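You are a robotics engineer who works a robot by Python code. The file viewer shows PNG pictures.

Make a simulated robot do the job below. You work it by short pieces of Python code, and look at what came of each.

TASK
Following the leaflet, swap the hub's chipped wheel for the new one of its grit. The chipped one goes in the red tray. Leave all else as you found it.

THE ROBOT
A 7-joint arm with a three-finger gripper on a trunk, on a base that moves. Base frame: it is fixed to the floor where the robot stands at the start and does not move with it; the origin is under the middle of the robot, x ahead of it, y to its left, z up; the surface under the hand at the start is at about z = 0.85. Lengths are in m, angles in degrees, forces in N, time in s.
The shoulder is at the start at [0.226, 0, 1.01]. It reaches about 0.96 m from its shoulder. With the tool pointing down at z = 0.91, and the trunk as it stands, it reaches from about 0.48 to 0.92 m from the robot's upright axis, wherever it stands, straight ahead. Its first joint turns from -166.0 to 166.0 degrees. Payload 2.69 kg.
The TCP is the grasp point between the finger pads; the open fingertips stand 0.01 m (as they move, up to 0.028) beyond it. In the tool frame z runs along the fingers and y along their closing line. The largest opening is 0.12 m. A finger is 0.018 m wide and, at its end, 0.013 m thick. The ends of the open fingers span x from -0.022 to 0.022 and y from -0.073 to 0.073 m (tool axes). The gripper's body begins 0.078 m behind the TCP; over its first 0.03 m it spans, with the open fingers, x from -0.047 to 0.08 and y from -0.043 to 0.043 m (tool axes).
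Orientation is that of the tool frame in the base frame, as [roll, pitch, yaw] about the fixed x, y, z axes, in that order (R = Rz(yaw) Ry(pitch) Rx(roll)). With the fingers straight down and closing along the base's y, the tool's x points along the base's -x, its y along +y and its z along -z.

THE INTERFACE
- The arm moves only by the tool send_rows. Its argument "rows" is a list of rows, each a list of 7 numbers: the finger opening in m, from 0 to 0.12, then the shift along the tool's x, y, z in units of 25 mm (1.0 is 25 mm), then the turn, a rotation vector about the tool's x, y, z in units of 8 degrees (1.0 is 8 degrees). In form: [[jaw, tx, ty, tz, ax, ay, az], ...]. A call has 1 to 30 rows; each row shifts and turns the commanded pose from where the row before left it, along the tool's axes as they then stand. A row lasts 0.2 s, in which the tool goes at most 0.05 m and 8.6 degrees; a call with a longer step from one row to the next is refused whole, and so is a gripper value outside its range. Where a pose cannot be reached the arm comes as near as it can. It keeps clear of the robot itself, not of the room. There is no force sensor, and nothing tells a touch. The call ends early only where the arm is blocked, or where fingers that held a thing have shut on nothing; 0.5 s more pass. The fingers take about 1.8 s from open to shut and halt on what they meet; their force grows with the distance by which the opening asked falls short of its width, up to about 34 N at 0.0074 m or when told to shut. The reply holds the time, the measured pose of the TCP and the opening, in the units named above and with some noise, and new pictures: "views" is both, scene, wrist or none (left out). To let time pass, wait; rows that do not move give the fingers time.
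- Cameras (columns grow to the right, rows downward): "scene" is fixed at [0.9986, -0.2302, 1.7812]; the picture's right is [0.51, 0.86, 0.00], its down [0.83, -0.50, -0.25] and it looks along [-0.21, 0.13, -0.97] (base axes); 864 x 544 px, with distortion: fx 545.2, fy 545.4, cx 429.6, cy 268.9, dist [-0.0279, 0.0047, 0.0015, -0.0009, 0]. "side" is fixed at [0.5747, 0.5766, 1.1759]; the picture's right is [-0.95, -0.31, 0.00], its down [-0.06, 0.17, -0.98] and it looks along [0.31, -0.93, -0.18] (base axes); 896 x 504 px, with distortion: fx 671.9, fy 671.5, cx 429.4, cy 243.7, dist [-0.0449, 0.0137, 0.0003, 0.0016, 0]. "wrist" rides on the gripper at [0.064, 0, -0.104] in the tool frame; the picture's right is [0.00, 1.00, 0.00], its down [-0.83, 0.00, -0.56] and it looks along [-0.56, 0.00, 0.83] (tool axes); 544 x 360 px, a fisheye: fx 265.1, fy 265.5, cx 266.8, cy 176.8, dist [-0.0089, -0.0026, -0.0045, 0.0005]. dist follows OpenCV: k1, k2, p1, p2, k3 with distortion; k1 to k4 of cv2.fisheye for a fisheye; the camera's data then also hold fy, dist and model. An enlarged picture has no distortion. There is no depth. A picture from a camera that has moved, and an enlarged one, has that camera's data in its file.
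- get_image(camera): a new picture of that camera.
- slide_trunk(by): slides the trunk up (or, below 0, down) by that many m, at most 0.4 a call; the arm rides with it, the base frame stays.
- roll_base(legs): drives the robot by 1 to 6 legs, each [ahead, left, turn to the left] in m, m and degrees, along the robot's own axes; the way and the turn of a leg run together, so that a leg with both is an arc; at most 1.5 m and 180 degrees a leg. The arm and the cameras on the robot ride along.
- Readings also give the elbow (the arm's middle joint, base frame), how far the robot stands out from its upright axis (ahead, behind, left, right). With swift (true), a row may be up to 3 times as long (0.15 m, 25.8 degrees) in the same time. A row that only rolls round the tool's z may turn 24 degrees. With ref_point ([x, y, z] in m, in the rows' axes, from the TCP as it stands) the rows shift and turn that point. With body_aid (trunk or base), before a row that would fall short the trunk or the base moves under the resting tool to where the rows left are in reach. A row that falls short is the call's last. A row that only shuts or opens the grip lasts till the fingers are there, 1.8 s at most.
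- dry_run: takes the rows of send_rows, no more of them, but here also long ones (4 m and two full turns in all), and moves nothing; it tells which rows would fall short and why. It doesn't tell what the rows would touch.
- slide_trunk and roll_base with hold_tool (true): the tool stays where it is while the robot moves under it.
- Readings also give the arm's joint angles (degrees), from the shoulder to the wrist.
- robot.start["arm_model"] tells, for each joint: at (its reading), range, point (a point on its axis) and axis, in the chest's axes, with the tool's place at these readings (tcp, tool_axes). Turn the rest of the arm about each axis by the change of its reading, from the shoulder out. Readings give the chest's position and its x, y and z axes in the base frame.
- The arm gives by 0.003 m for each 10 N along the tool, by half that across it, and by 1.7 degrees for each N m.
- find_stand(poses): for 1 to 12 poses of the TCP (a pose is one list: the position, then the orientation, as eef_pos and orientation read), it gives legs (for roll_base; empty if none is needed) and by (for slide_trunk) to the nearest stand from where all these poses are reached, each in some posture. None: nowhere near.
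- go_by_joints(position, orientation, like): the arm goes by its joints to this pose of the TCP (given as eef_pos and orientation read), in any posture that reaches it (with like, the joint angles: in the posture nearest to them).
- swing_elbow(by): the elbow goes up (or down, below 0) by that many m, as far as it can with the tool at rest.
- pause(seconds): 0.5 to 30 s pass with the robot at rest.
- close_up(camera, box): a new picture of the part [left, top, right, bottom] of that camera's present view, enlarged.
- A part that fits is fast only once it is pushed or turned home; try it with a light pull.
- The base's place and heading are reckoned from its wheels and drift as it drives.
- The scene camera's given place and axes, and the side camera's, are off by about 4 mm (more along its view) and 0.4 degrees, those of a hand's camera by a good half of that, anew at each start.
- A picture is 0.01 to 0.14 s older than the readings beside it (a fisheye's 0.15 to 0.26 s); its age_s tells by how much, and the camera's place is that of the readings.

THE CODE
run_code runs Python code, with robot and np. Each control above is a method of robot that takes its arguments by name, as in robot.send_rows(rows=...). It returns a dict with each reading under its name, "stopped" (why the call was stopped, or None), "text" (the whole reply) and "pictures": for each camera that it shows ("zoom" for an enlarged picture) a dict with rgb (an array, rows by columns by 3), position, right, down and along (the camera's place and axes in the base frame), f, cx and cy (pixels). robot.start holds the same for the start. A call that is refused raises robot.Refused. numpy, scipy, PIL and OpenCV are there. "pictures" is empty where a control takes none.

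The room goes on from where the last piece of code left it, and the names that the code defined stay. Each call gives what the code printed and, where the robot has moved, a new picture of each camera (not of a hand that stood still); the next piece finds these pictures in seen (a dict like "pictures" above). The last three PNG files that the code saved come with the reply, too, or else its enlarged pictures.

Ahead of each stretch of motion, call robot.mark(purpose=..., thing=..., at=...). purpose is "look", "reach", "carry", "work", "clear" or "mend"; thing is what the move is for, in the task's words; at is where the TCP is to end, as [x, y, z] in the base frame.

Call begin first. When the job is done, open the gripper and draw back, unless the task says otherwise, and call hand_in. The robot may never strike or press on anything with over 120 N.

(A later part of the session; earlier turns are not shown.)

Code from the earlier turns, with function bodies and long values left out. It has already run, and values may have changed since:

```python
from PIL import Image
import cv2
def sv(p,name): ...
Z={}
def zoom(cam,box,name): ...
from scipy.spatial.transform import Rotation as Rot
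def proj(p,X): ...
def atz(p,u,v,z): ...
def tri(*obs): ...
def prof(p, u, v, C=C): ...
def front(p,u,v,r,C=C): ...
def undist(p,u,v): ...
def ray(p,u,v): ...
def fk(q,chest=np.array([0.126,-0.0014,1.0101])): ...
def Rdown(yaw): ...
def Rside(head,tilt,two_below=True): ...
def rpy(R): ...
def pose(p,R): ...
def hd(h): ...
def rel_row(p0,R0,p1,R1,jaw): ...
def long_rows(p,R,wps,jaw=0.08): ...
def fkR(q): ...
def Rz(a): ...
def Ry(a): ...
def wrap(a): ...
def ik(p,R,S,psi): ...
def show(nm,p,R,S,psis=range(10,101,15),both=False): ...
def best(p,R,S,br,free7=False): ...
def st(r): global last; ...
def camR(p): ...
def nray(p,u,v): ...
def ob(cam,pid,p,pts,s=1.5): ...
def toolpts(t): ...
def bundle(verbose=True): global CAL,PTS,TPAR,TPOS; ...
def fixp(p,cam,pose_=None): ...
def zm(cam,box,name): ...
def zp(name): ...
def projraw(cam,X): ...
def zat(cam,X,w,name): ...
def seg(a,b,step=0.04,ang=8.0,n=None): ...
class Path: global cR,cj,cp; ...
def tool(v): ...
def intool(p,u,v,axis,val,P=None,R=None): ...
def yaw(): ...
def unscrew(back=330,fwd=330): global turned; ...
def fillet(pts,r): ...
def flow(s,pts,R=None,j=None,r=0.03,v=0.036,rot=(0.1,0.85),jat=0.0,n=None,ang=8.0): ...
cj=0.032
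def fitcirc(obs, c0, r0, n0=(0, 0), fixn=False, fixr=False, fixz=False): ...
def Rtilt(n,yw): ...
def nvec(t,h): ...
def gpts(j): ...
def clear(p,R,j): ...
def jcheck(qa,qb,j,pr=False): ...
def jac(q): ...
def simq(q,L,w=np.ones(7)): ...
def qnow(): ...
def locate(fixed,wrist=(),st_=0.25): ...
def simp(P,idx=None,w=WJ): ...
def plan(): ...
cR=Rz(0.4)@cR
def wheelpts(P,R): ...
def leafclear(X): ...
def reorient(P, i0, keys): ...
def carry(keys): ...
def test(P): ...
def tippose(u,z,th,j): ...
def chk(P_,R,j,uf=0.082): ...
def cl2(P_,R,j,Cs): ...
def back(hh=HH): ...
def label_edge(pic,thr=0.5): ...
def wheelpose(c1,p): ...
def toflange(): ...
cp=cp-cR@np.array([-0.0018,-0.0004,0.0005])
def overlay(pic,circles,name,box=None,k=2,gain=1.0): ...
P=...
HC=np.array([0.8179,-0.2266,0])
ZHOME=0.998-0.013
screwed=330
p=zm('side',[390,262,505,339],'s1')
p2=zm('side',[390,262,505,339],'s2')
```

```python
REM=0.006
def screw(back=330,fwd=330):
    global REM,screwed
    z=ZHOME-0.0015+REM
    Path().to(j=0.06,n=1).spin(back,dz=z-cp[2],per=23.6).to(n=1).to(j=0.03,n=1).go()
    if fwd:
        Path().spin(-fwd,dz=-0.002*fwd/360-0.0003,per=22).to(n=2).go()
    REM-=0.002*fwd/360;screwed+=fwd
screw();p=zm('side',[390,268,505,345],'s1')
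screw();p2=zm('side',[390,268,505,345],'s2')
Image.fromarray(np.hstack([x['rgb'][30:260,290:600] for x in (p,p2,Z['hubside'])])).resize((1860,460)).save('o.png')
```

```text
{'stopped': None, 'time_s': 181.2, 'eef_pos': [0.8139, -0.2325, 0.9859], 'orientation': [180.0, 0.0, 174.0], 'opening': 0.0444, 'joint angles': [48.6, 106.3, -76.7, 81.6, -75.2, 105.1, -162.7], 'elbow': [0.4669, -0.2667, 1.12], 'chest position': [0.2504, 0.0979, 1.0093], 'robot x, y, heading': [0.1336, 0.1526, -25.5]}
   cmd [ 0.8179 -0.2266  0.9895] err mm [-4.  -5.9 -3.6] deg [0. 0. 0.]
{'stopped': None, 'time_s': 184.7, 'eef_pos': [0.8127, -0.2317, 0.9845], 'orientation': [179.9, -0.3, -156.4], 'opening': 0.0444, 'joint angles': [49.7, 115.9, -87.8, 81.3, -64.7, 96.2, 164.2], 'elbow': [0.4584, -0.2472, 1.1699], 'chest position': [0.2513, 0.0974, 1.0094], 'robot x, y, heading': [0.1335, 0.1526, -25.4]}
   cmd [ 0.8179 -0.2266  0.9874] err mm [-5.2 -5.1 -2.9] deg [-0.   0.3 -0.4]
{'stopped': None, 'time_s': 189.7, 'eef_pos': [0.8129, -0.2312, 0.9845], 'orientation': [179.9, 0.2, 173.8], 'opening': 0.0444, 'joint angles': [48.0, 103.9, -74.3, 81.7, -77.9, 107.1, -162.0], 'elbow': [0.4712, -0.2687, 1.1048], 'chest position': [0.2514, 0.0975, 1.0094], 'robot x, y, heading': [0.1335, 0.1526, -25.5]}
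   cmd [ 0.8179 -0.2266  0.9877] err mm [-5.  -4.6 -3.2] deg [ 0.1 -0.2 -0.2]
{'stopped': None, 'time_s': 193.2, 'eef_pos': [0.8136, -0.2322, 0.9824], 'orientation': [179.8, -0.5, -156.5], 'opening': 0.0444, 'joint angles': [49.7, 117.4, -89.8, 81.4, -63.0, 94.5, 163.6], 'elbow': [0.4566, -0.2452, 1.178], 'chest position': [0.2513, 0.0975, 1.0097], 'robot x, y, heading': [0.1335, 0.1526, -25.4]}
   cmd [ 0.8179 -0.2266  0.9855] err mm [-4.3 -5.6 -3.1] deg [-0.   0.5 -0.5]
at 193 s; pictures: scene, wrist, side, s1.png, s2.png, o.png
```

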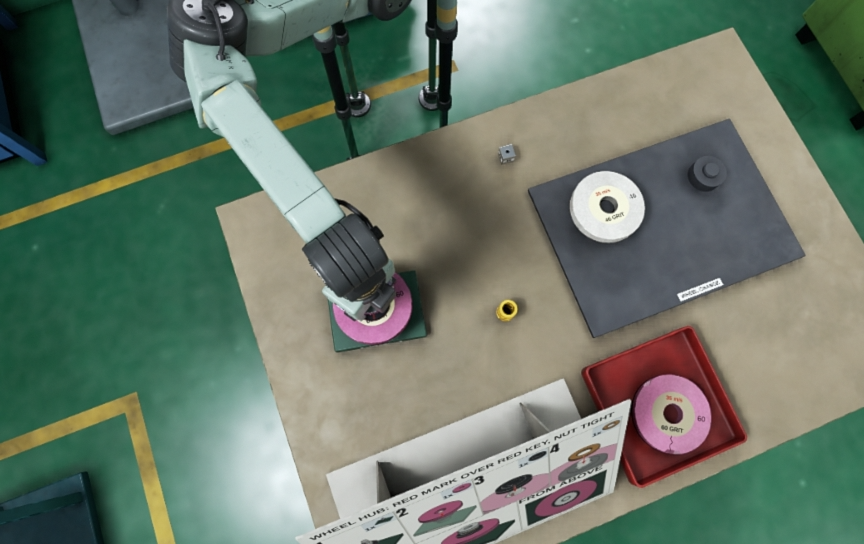

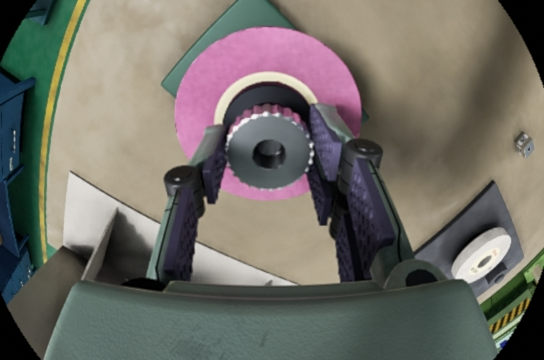

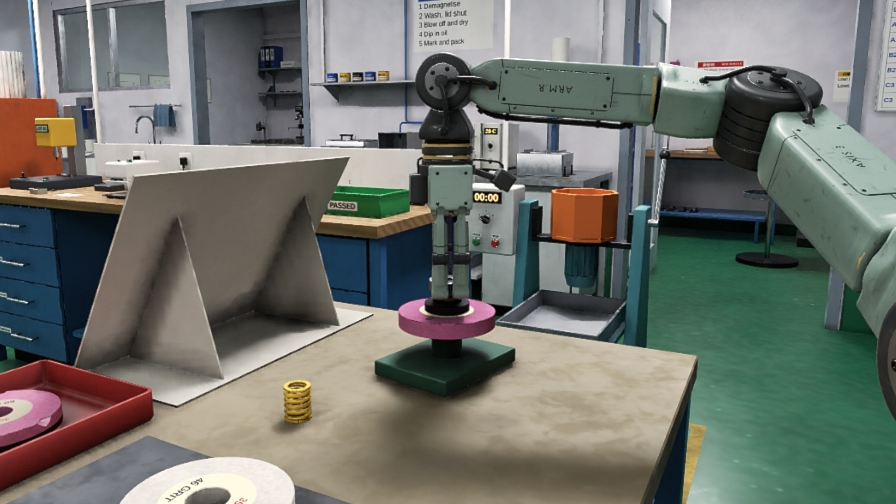

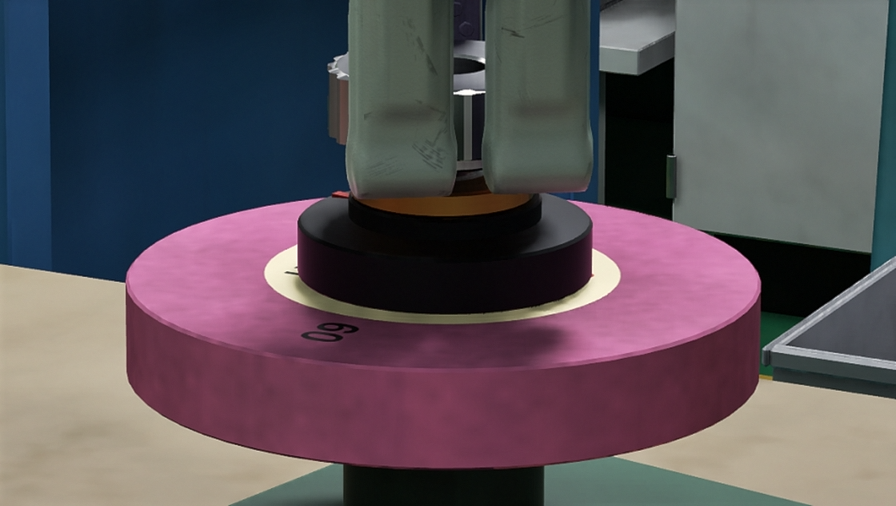

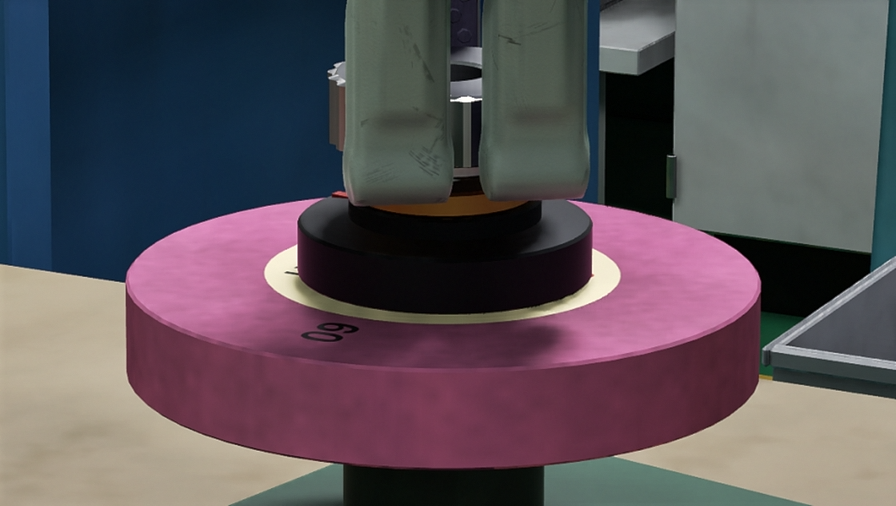

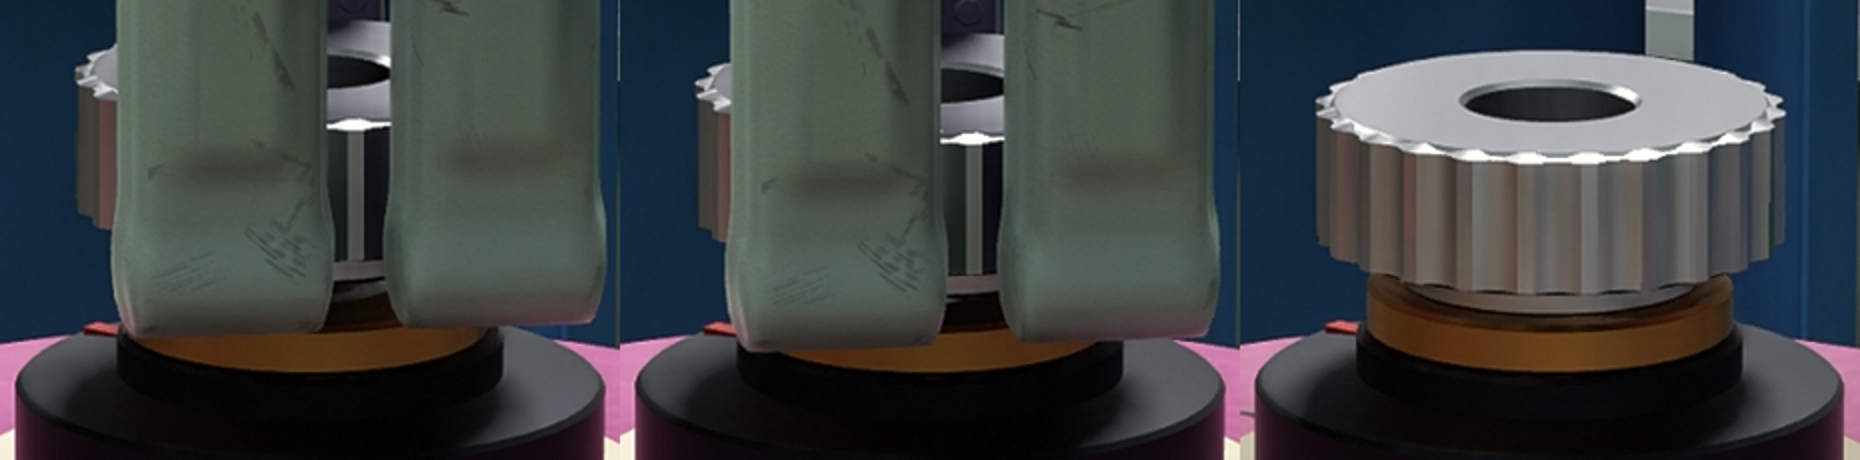

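```python
REM=0.002
z=ZHOME-0.002+REM
Path().to(j=0.06,n=1).spin(334,dz=z-cp[2],per=23.9).to(dp=[-0.0005,0,0],n=1).to(j=0.0,n=1).go()
Path().spin(-280,dz=-0.0017,per=20).to(n=2).go()
screwed+=280
def nutcmp(ps):
    Image.fromarray(np.hstack([x['rgb'][30:260,290:600] for x in list(ps)+[Z['hubside']]])).resize((620*(len(ps)+1),460)).save('o.png')
p=zm('side',[390,268,505,345],'s1');nutcmp([p]);w1=zm('wrist',[169,26,369,226],'w1')
```

```text
{'stopped': None, 'time_s': 198.3, 'eef_pos': [0.8134, -0.232, 0.9821], 'orientation': [-179.8, -0.1, 177.8], 'opening': 0.0447, 'joint angles': [48.3, 105.0, -75.6, 81.9, -76.8, 106.0, -166.0], 'elbow': [0.4702, -0.2696, 1.1094], 'chest position': [0.2513, 0.0966, 1.0102], 'robot x, y, heading': [0.1336, 0.1526, -25.5]}
   cmd [ 0.8174 -0.2266  0.985 ] err mm [-4.  -5.4 -2.9] deg [-0.2  0.1 -0.2]
{'stopped': None, 'time_s': 201.6, 'eef_pos': [0.8154, -0.2336, 0.9821], 'orientation': [179.9, 0.0, -102.6], 'opening': 0.0447, 'joint angles': [49.9, 113.9, -85.9, 81.7, -66.8, 97.1, 111.1], 'elbow': [0.459, -0.2528, 1.1595], 'chest position': [0.2509, 0.0966, 1.0105], 'robot x, y, heading': [0.1335, 0.1526, -25.5]}
   cmd [ 0.8174 -0.2266  0.9833] err mm [-2.  -7.  -1.2] deg [ 0.   0.1 -0.6]
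at 202 s; pictures: scene, wrist, side, s1.png, o.png, w1.png
```

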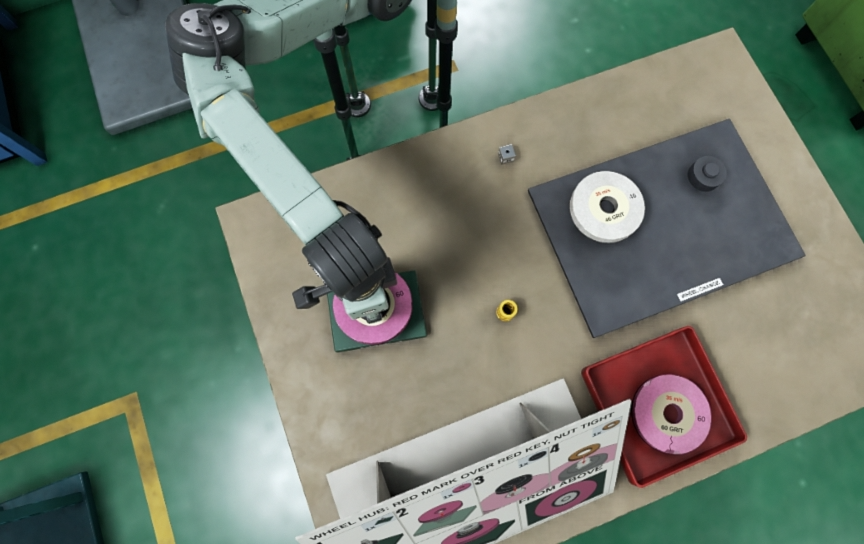

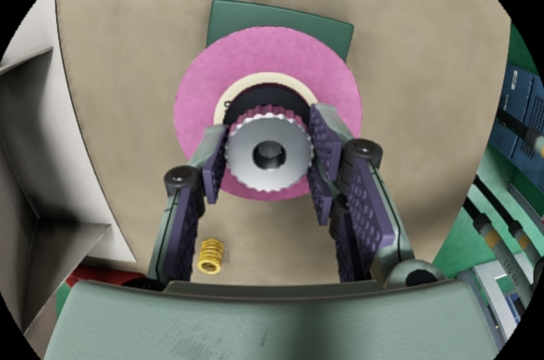

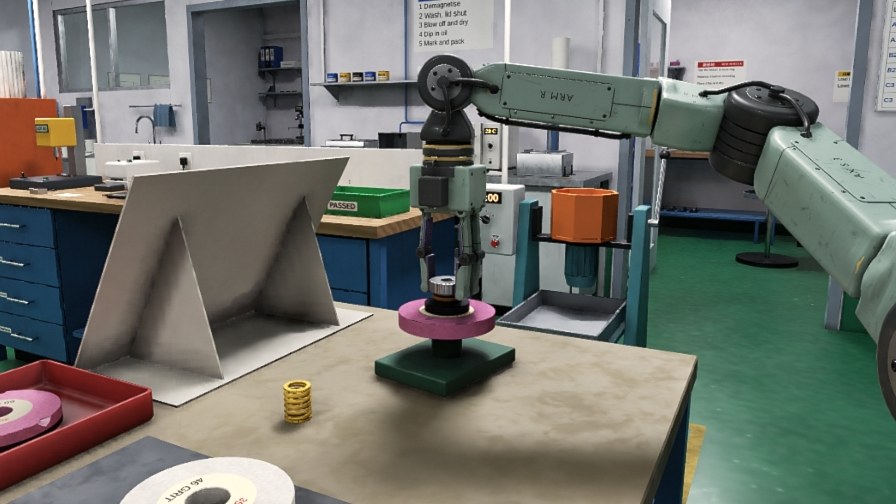

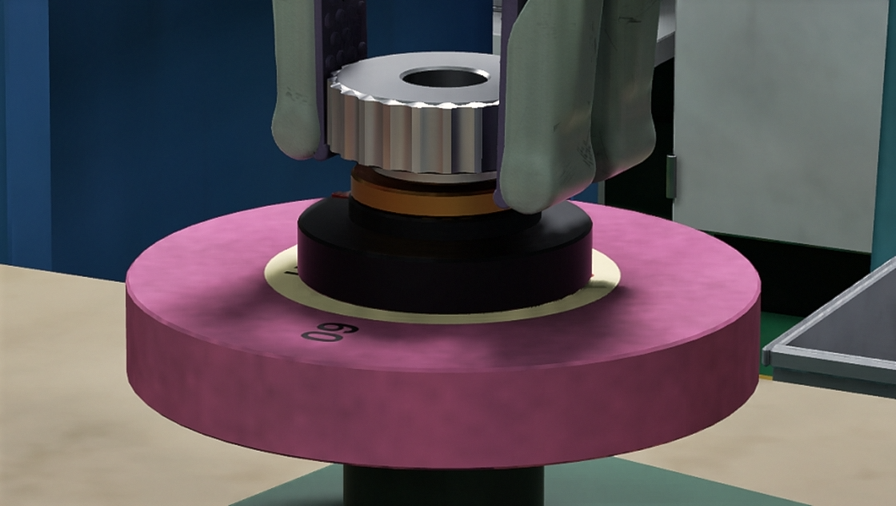

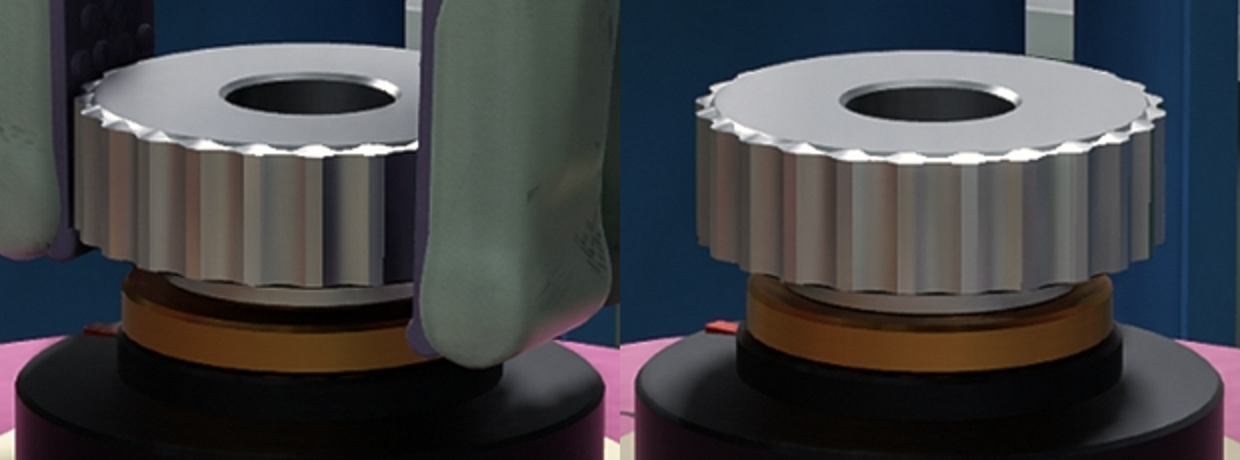

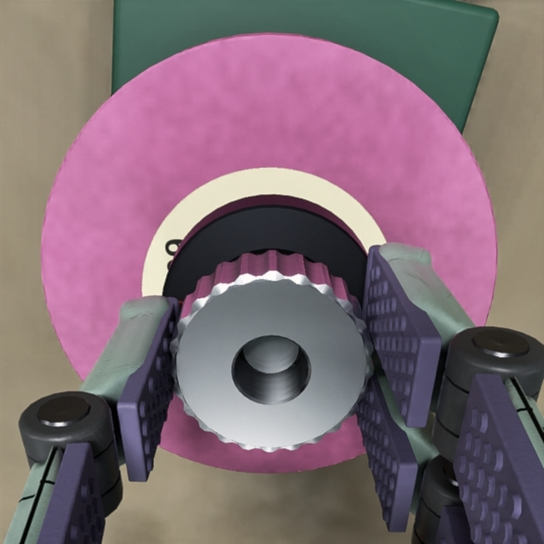

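```python
def yerr(): return float(np.degrees(Rot.from_matrix(Rot.from_euler('xyz',last['orientation'],degrees=True).as_matrix()@cR.T).as_rotvec())[2])
base0=cv2.cvtColor(Z['hubwide']['rgb'],cv2.COLOR_RGB2GRAY)[400:500,390:500]
def baseshift():
    g=cv2.cvtColor(robot.close_up(camera='side',box=[365,265,530,400])['pictures']['zoom']['rgb'],cv2.COLOR_RGB2GRAY)
    m=cv2.matchTemplate(g[370:506,300:600],base0,cv2.TM_CCOEFF_NORMED);_,s,_,l=cv2.minMaxLoc(m);return l[0]-90,l[1]-30,round(s,2)
Path().spin(-55,dz=-0.0003,per=14).to(n=1).go();screwed+=55;print(yerr(),baseshift())
assert yerr()<0.4
z=ZHOME-0.002+0.0004
Path().to(j=0.06,n=1).spin(189,dz=z-cp[2],per=23.7).to(dp=[0.0002,0,0],n=1).to(j=0.0,n=1).go()
Path().spin(-50,dz=-0.0003,per=10).to(n=1).go();screwed+=50;print(yerr(),baseshift())
for i in range(9):
    if yerr()>0.5 or abs(baseshift()[0])>2: break
    Path().spin(-12,dz=-0.00005,per=6).to(n=1).go();screwed+=12;print(screwed,yerr(),baseshift())
p=zm('side',[390,268,505,345],'s1');nutcmp([p]);w1=zm('wrist',[169,26,369,226],'w1')
```

```text
{'stopped': None, 'time_s': 202.9, 'eef_pos': [0.8131, -0.2321, 0.9811], 'orientation': [-180.0, 0.0, -157.3], 'opening': 0.0447, 'joint angles': [50.0, 116.2, -88.3, 81.8, -64.4, 95.2, 165.3], 'elbow': [0.4564, -0.2492, 1.1691], 'chest position': [0.2511, 0.0966, 1.0097], 'robot x, y, heading': [0.1335, 0.1526, -25.4]}
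   cmd [ 0.8174 -0.2266  0.983 ] err mm [-4.3 -5.5 -1.9] deg [-0.  -0.  -0.3]
-0.3000000000000035 (0, 0, 0.93)
{'stopped': None, 'time_s': 206.9, 'eef_pos': [0.8143, -0.2314, 0.9806], 'orientation': [-180.0, -0.1, 31.7], 'opening': 0.0447, 'joint angles': [49.0, 108.0, -79.3, 81.8, -73.2, 102.7, -21.0], 'elbow': [0.4661, -0.2654, 1.1283], 'chest position': [0.2512, 0.0968, 1.0105], 'robot x, y, heading': [0.1335, 0.1527, -25.4]}
   cmd [ 0.8176 -0.2266  0.9834] err mm [-3.3 -4.8 -2.8] deg [ 0.1 -0.1 -0.3]
{'stopped': None, 'time_s': 208.3, 'eef_pos': [0.8146, -0.2315, 0.9804], 'orientation': [-179.9, -0.4, -17.7], 'opening': 0.0447, 'joint angles': [49.8, 111.7, -83.3, 82.2, -69.2, 98.8, 27.6], 'elbow': [0.4612, -0.2577, 1.1479], 'chest position': [0.2515, 0.0965, 1.0104], 'robot x, y, heading': [0.1336, 0.1526, -25.5]}
   cmd [ 0.8176 -0.2266  0.9831] err mm [-3.  -4.9 -2.7] deg [-0.  -0.4  0.3]
0.3003477712253088 (0, 0, 0.94)
{'stopped': None, 'time_s': 209.0, 'eef_pos': [0.8147, -0.2316, 0.9803], 'orientation': [-179.9, -0.1, -30.0], 'opening': 0.0447, 'joint angles': [49.9, 112.7, -84.5, 82.1, -68.1, 97.9, 39.4], 'elbow': [0.4598, -0.2587, 1.1538], 'chest position': [0.2515, 0.0966, 1.0104], 'robot x, y, heading': [0.1336, 0.1526, -25.4]}
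   cmd [ 0.8176 -0.2266  0.983 ] err mm [-2.9 -5.  -2.8] deg [ 0.  -0.1  0. ]
1387 8.726646260772433e-05 (0, 0, 0.94)
{'stopped': None, 'time_s': 209.7, 'eef_pos': [0.8147, -0.2317, 0.9803], 'orientation': [-179.9, -0.2, -42.2], 'opening': 0.0447, 'joint angles': [49.9, 113.8, -85.7, 82.1, -67.0, 96.9, 51.0], 'elbow': [0.46, -0.2557, 1.1577], 'chest position': [0.2513, 0.0965, 1.0104], 'robot x, y, heading': [0.1335, 0.1526, -25.5]}
   cmd [ 0.8176 -0.2266  0.983 ] err mm [-2.9 -5.1 -2.7] deg [-0.1 -0.2 -0.2]
1399 -0.19982521322698804 (0, 0, 0.94)
{'stopped': None, 'time_s': 210.4, 'eef_pos': [0.8148, -0.2318, 0.9802], 'orientation': [-179.9, -0.2, -54.0], 'opening': 0.0447, 'joint angles': [50.0, 114.9, -87.0, 82.0, -65.8, 95.9, 62.4], 'elbow': [0.4536, -0.251, 1.1617], 'chest position': [0.2513, 0.0966, 1.0104], 'robot x, y, heading': [0.1335, 0.1526, -25.4]}
   cmd [ 0.8176 -0.2266  0.9829] err mm [-2.8 -5.2 -2.8] deg [-0.1 -0.2  0. ]
1411 0.00017453292522031226 (0, 0, 0.94)
{'stopped': None, 'time_s': 211.1, 'eef_pos': [0.8147, -0.2327, 0.9802], 'orientation': [-180.0, -0.3, -66.0], 'opening': 0.0447, 'joint angles': [49.8, 113.2, -84.9, 81.9, -67.7, 97.8, 75.0], 'elbow': [0.4592, -0.2509, 1.1539], 'chest position': [0.2511, 0.098, 1.0091], 'robot x, y, heading': [0.1336, 0.1526, -25.5]}
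   cmd [ 0.8176 -0.2266  0.9829] err mm [-2.9 -6.1 -2.7] deg [-0.3 -0.1 -0. ]
1423 -2.901997630890017e-15 (0, 0, 0.94)
{'stopped': None, 'time_s': 211.8, 'eef_pos': [0.8147, -0.2328, 0.9801], 'orientation': [179.9, -0.1, -78.3], 'opening': 0.0447, 'joint angles': [49.8, 114.3, -86.2, 81.8, -66.5, 96.7, 86.9], 'elbow': [0.4572, -0.2519, 1.1574], 'chest position': [0.2509, 0.0981, 1.0092], 'robot x, y, heading': [0.1335, 0.1526, -25.4]}
   cmd [ 0.8176 -0.2266  0.9829] err mm [-2.9 -6.2 -2.8] deg [-0.1  0.1 -0.3]
1435 -0.3000871141538055 (0, 0, 0.94)
{'stopped': None, 'time_s': 212.5, 'eef_pos': [0.8146, -0.2329, 0.9801], 'orientation': [-180.0, -0.1, -90.0], 'opening': 0.0447, 'joint angles': [49.9, 115.5, -87.5, 81.8, -65.3, 95.8, 98.1], 'elbow': [0.4566, -0.2502, 1.1642], 'chest position': [0.251, 0.0981, 1.0091], 'robot x, y, heading': [0.1336, 0.1526, -25.4]}
   cmd [ 0.8176 -0.2266  0.9828] err mm [-3.  -6.3 -2.7] deg [-0.1 -0.   0. ]
1447 9.837297598045347e-15 (0, 0, 0.93)
{'stopped': None, 'time_s': 213.2, 'eef_pos': [0.8145, -0.233, 0.98], 'orientation': [-180.0, -0.4, -101.4], 'opening': 0.0447, 'joint angles': [49.8, 113.5, -85.5, 82.0, -67.6, 97.4, 110.4], 'elbow': [0.4558, -0.253, 1.1568], 'chest position': [0.2511, 0.0975, 1.0104], 'robot x, y, heading': [0.1336, 0.1526, -25.5]}
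   cmd [ 0.8176 -0.2266  0.9828] err mm [-3.1 -6.4 -2.8] deg [-0.4  0.1  0.6]
1459 0.5999975630497563 (0, 0, 0.94)
at 213 s; pictures: scene, wrist, side, s1.png, o.png, w1.png
```

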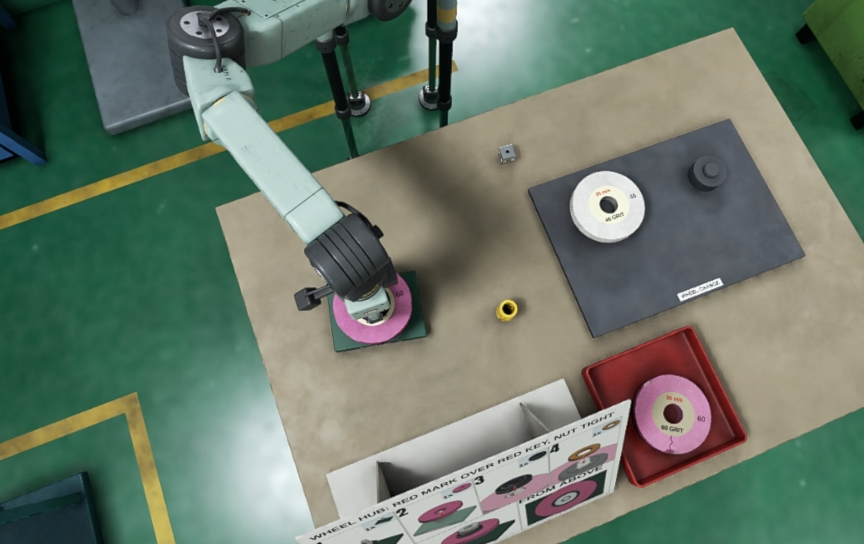

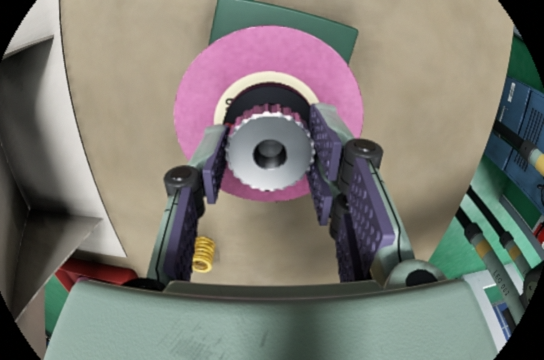

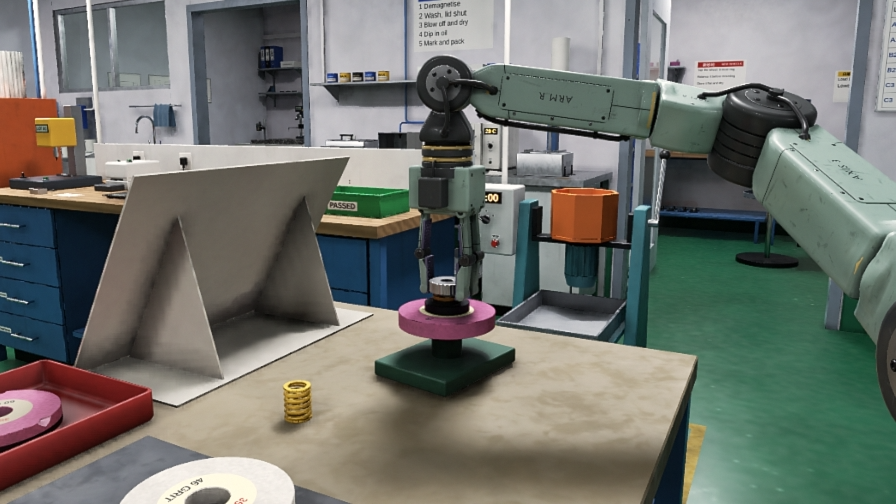

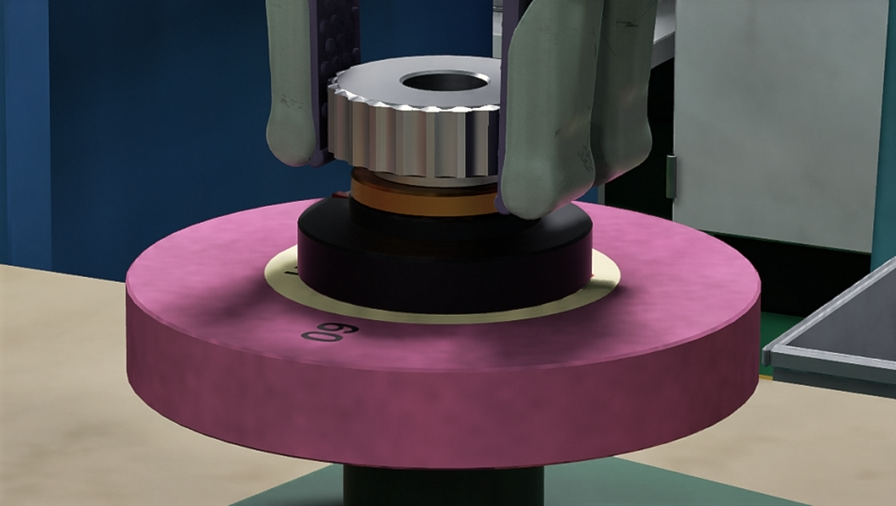

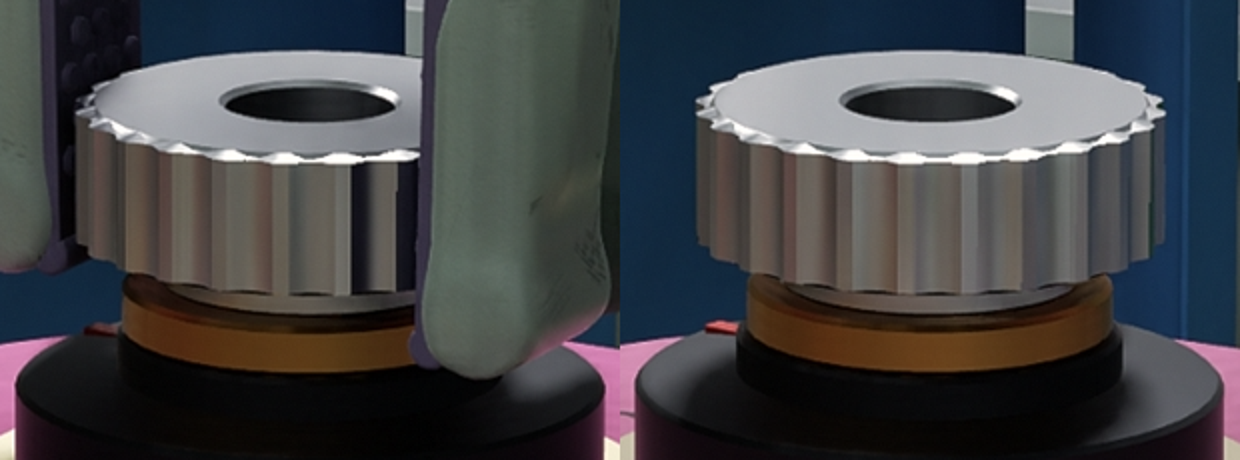

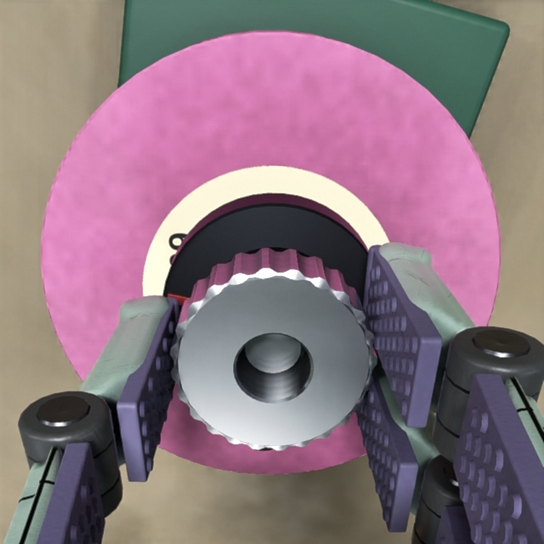

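```python
Path().spin(-5,per=2.5).to(n=1).go();print(yerr(),baseshift());pa=zm('side',[390,268,505,345],'s2')
Path().spin(-5,per=2.5).to(n=1).go();print(yerr(),baseshift());pb=zm('side',[390,268,505,345],'s3')
Image.fromarray(np.vstack([x['rgb'][90:200,310:580] for x in (p,pa,pb,Z['hubside'])])).resize((810,1320)).save('o.png')
w1=zm('wrist',[169,26,369,226],'w1')
```

```text
{'stopped': None, 'time_s': 213.8, 'eef_pos': [0.8137, -0.2329, 0.9801], 'orientation': [-180.0, -0.2, -106.1], 'opening': 0.0446, 'joint angles': [49.8, 113.8, -86.0, 81.8, -67.0, 97.1, 114.8], 'elbow': [0.4569, -0.2535, 1.1584], 'chest position': [0.2509, 0.0976, 1.0105], 'robot x, y, heading': [0.1335, 0.1526, -25.5]}
   cmd [ 0.8176 -0.2266  0.9828] err mm [-3.9 -6.3 -2.7] deg [-0.2  0.1  0.9]
0.8999990861400411 (0, 0, 0.94)
{'stopped': None, 'time_s': 214.7, 'eef_pos': [0.813, -0.2347, 0.9809], 'orientation': [-179.8, -0.4, -111.5], 'opening': 0.0446, 'joint angles': [50.1, 114.4, -86.4, 82.1, -66.6, 96.5, 120.1], 'elbow': [0.4588, -0.2503, 1.1601], 'chest position': [0.251, 0.0974, 1.0104], 'robot x, y, heading': [0.1336, 0.1526, -25.5]}
   cmd [ 0.8176 -0.2266  0.9828] err mm [-4.6 -8.1 -1.9] deg [-0.4 -0.   0.5]
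0.5006955932214954 (0, 0, 0.94)
at 215 s; pictures: scene, wrist, side, s3.png, o.png, w1.png
```

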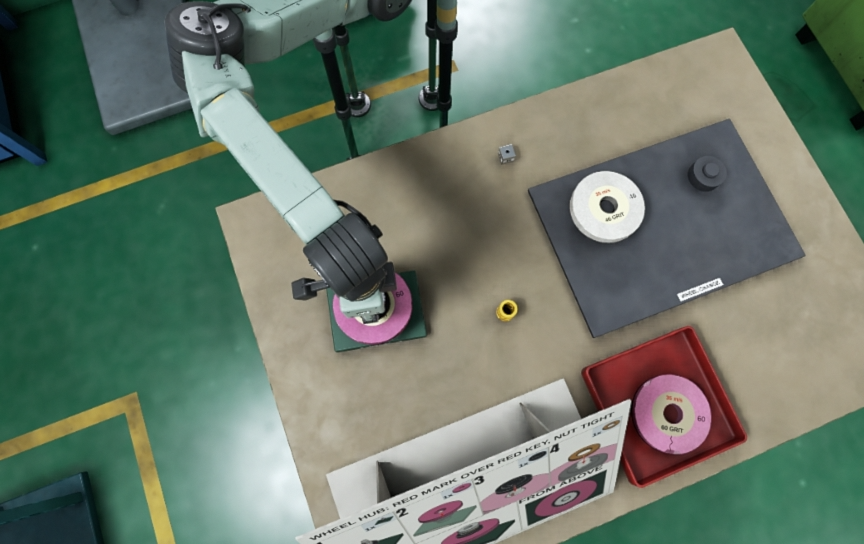

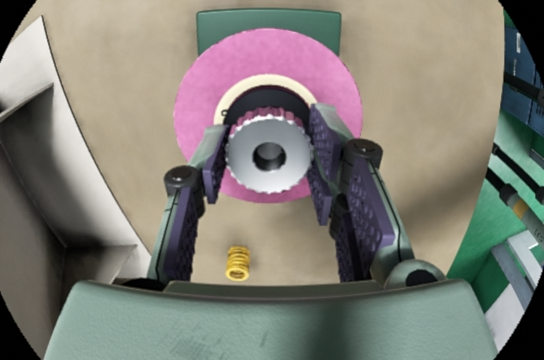

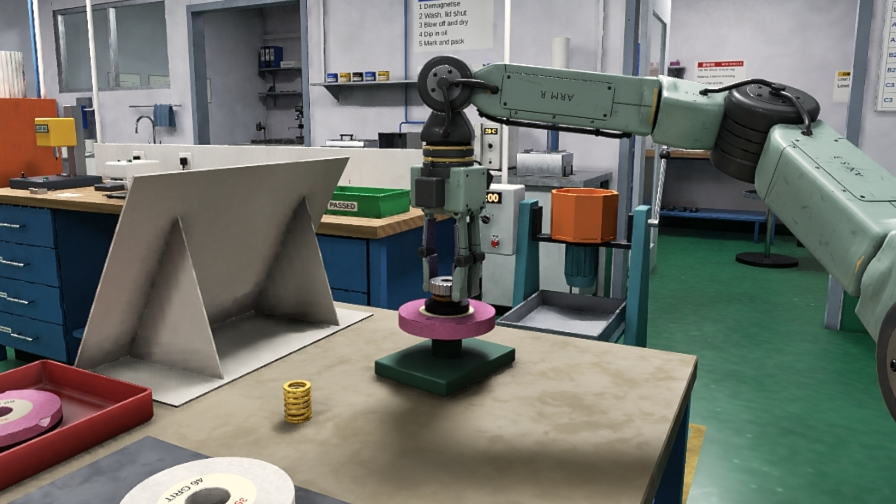

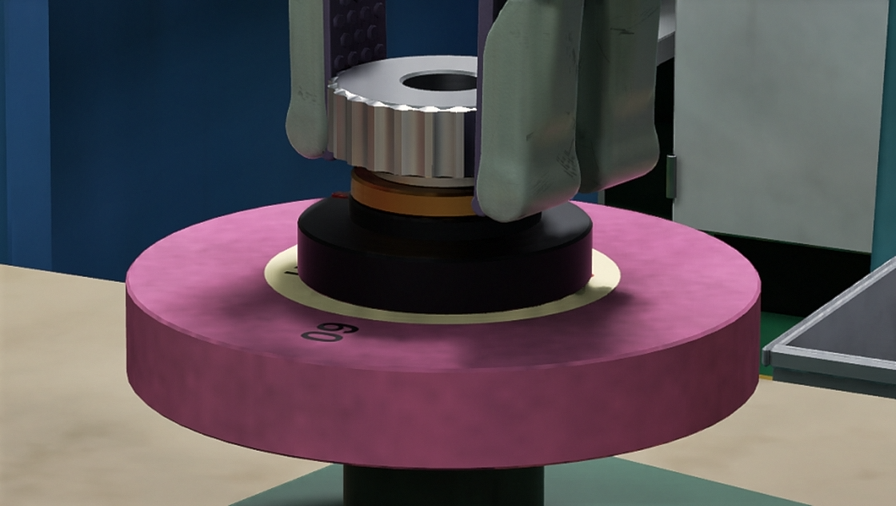

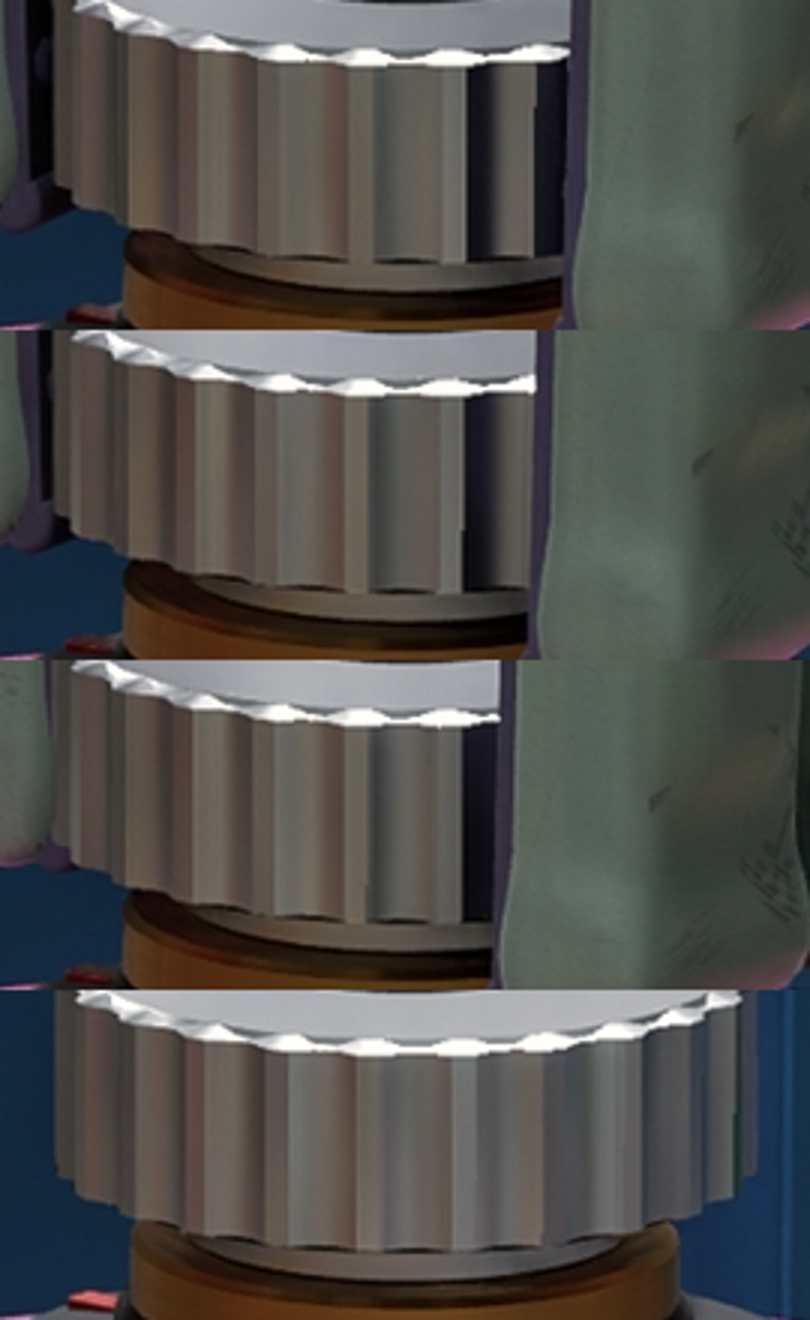

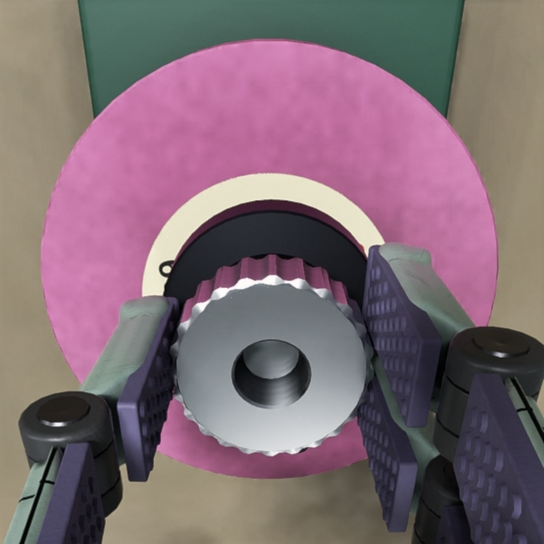

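```python
print(cp, cj)
robot.mark(purpose='clear',thing='nut',at=[0.70,-0.12,1.05])
Path().to(j=0.07,n=1).go()
P=Path().flow([np.array(cp)+[0,0,0.055],[0.70,-0.12,1.06]],r=0.02).to(n=2)
ok=P.dry()
print(ok)
if ok: P.go()
print(cp,cj)
```

```text
[ 0.8176 -0.2266  0.9828] 0.0
{'stopped': None, 'time_s': 215.7, 'eef_pos': [0.8147, -0.2314, 0.9797], 'orientation': [179.7, 0.1, -112.2], 'opening': 0.0697, 'joint angles': [49.9, 114.4, -86.5, 81.9, -66.0, 96.6, 120.8], 'elbow': [0.4576, -0.2545, 1.1608], 'chest position': [0.2509, 0.0978, 1.0104], 'robot x, y, heading': [0.1336, 0.1526, -25.4]}
   cmd [ 0.8176 -0.2266  0.9828] err mm [-2.9 -4.8 -3. ] deg [ 0.2  0.2 -0.2]
11 rows: every row is in reach
True
{'stopped': None, 'time_s': 218.0, 'eef_pos': [0.6968, -0.1231, 1.058], 'orientation': [179.8, 0.1, -112.2], 'opening': 0.0697, 'joint angles': [64.8, 119.7, -65.9, 106.0, -54.0, 101.8, 138.2], 'elbow': [0.371, -0.2505, 1.1984], 'chest position': [0.2509, 0.0978, 1.0103], 'robot x, y, heading': [0.1336, 0.1526, -25.4]}
   cmd [ 0.7  -0.12  1.06] err mm [-3.2 -3.1 -2. ] deg [ 0.2  0.1 -0.2]
[ 0.7  -0.12  1.06] 0.07
at 218 s; pictures: scene, wrist, side
```

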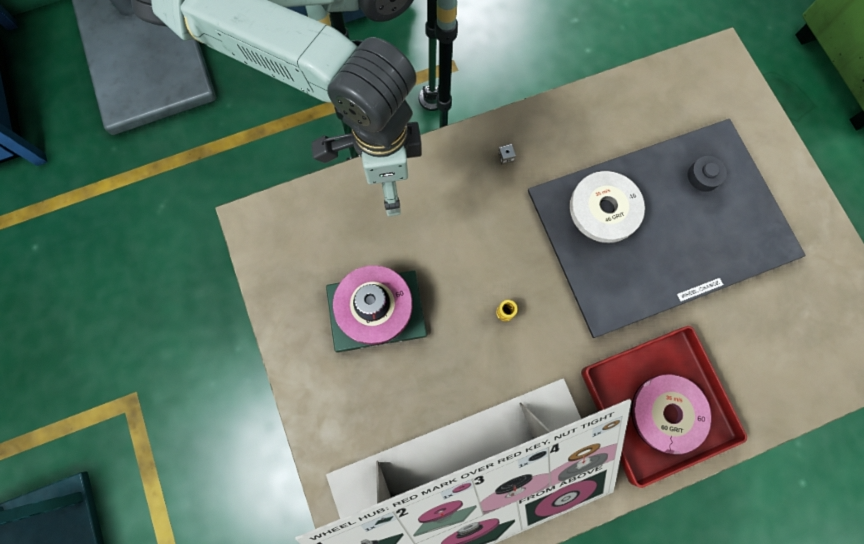

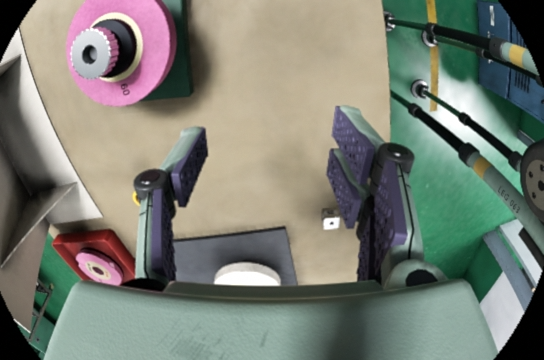

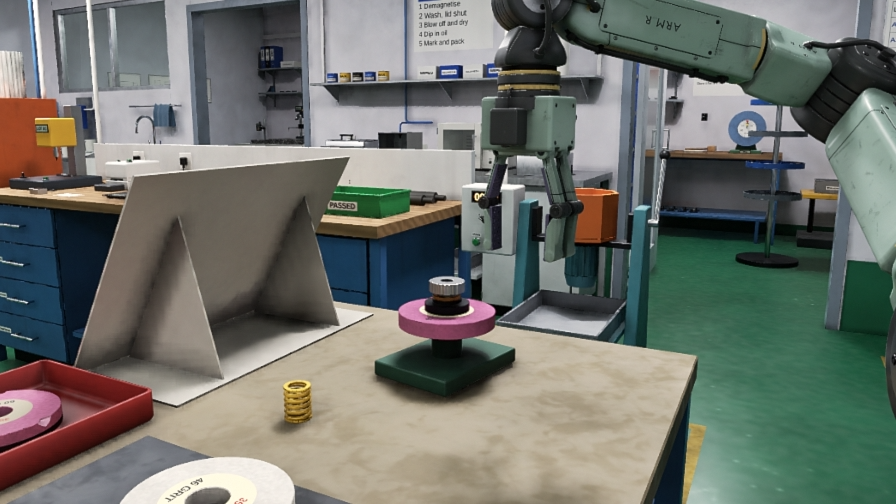

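```python
from PIL import Image
a=robot.close_up(camera='side',box=[390,268,505,345])['pictures']['zoom']['rgb']
b=Z['hubside']
b=b['rgb'] if isinstance(b,dict) else b
h=min(a.shape[0],b.shape[0])
Image.fromarray(np.hstack([np.asarray(b)[:h],np.asarray(a)[:h]]).astype(np.uint8)).save('fin_side.png')
c=robot.close_up(camera='scene',box=[315,258,435,358])['pictures']['zoom']['rgb']
Image.fromarray(np.asarray(c).astype(np.uint8)).save('fin_top.png')
s0=robot.start['pictures']['scene']['rgb']; s1=robot.get_image(camera='scene')['pictures']['scene']['rgb']
Image.fromarray(np.vstack([s0,s1]).astype(np.uint8)).save('fin_scene.png')
```

```text
at 218 s; pictures: fin_side.png, fin_top.png, fin_scene.png
```

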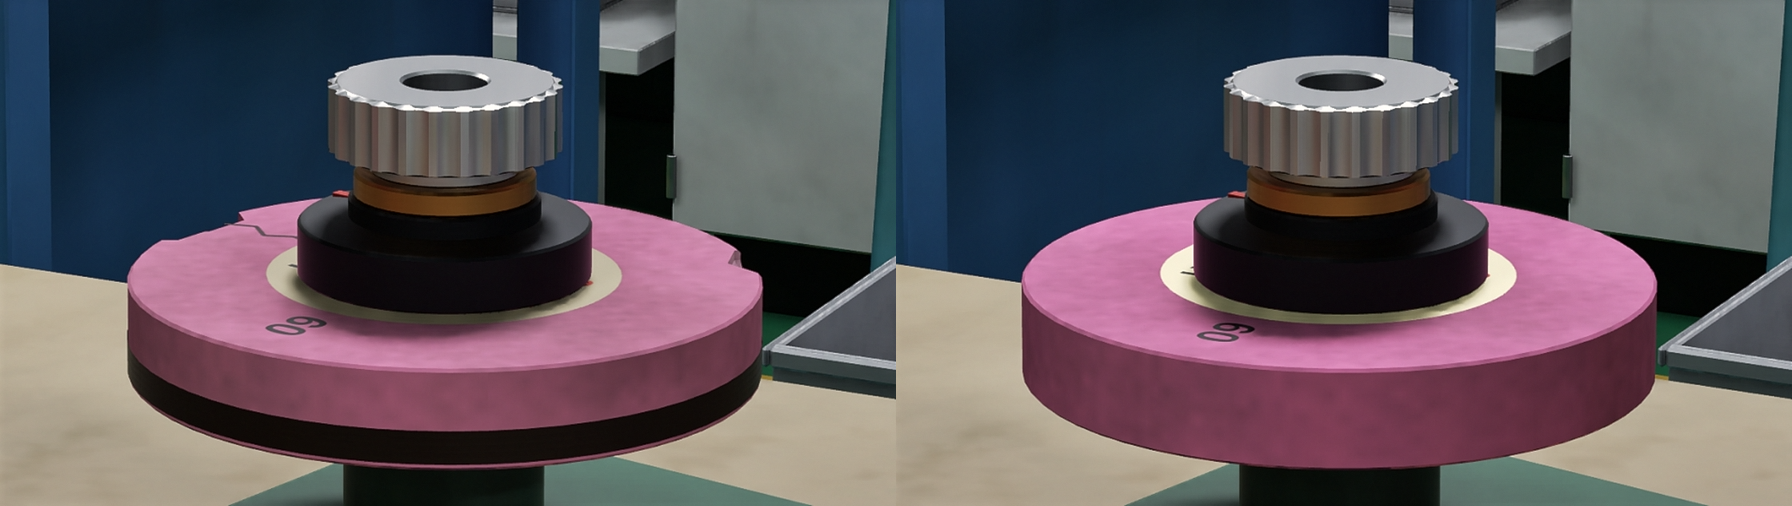

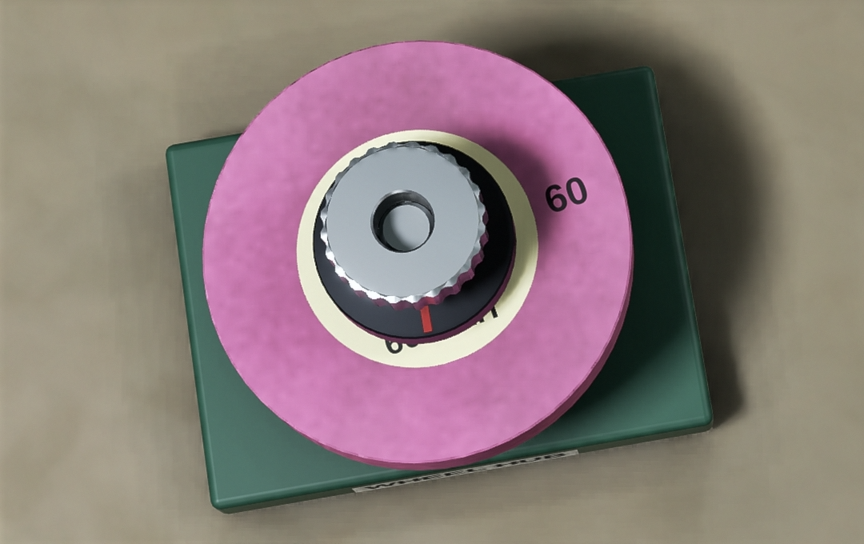

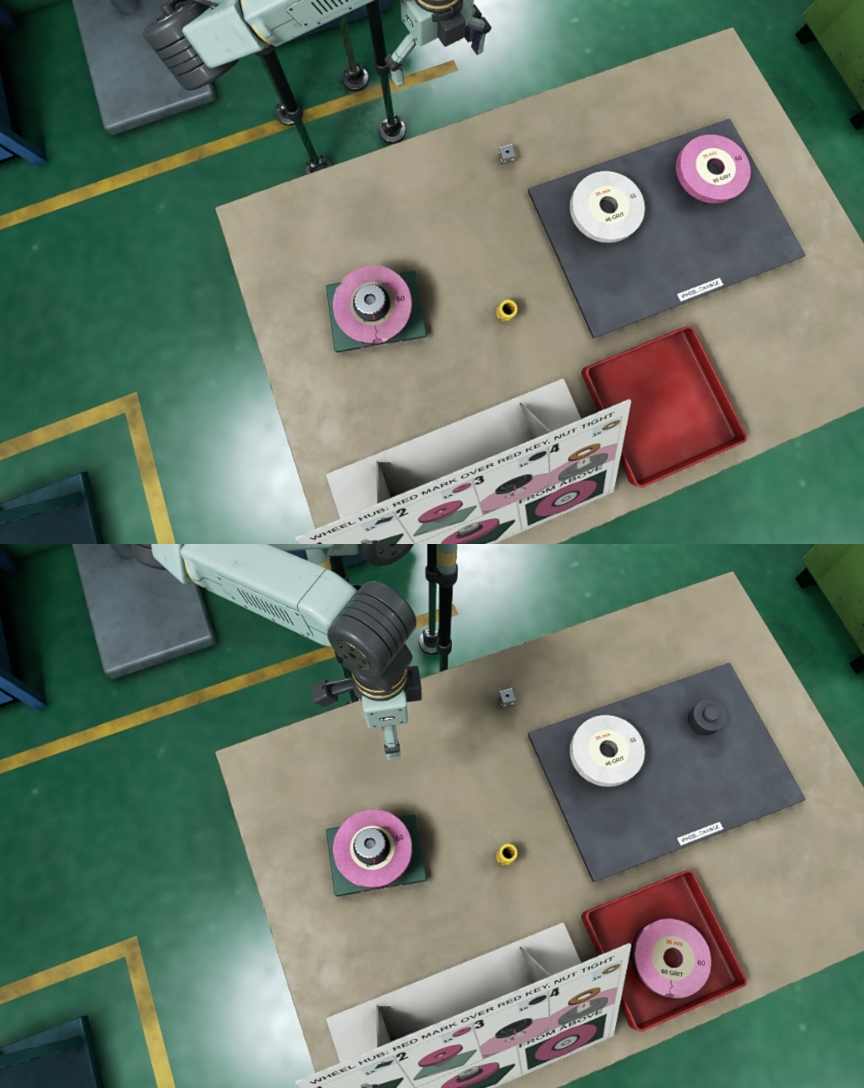

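Request:
hand_in()

```text
Handed in.
```

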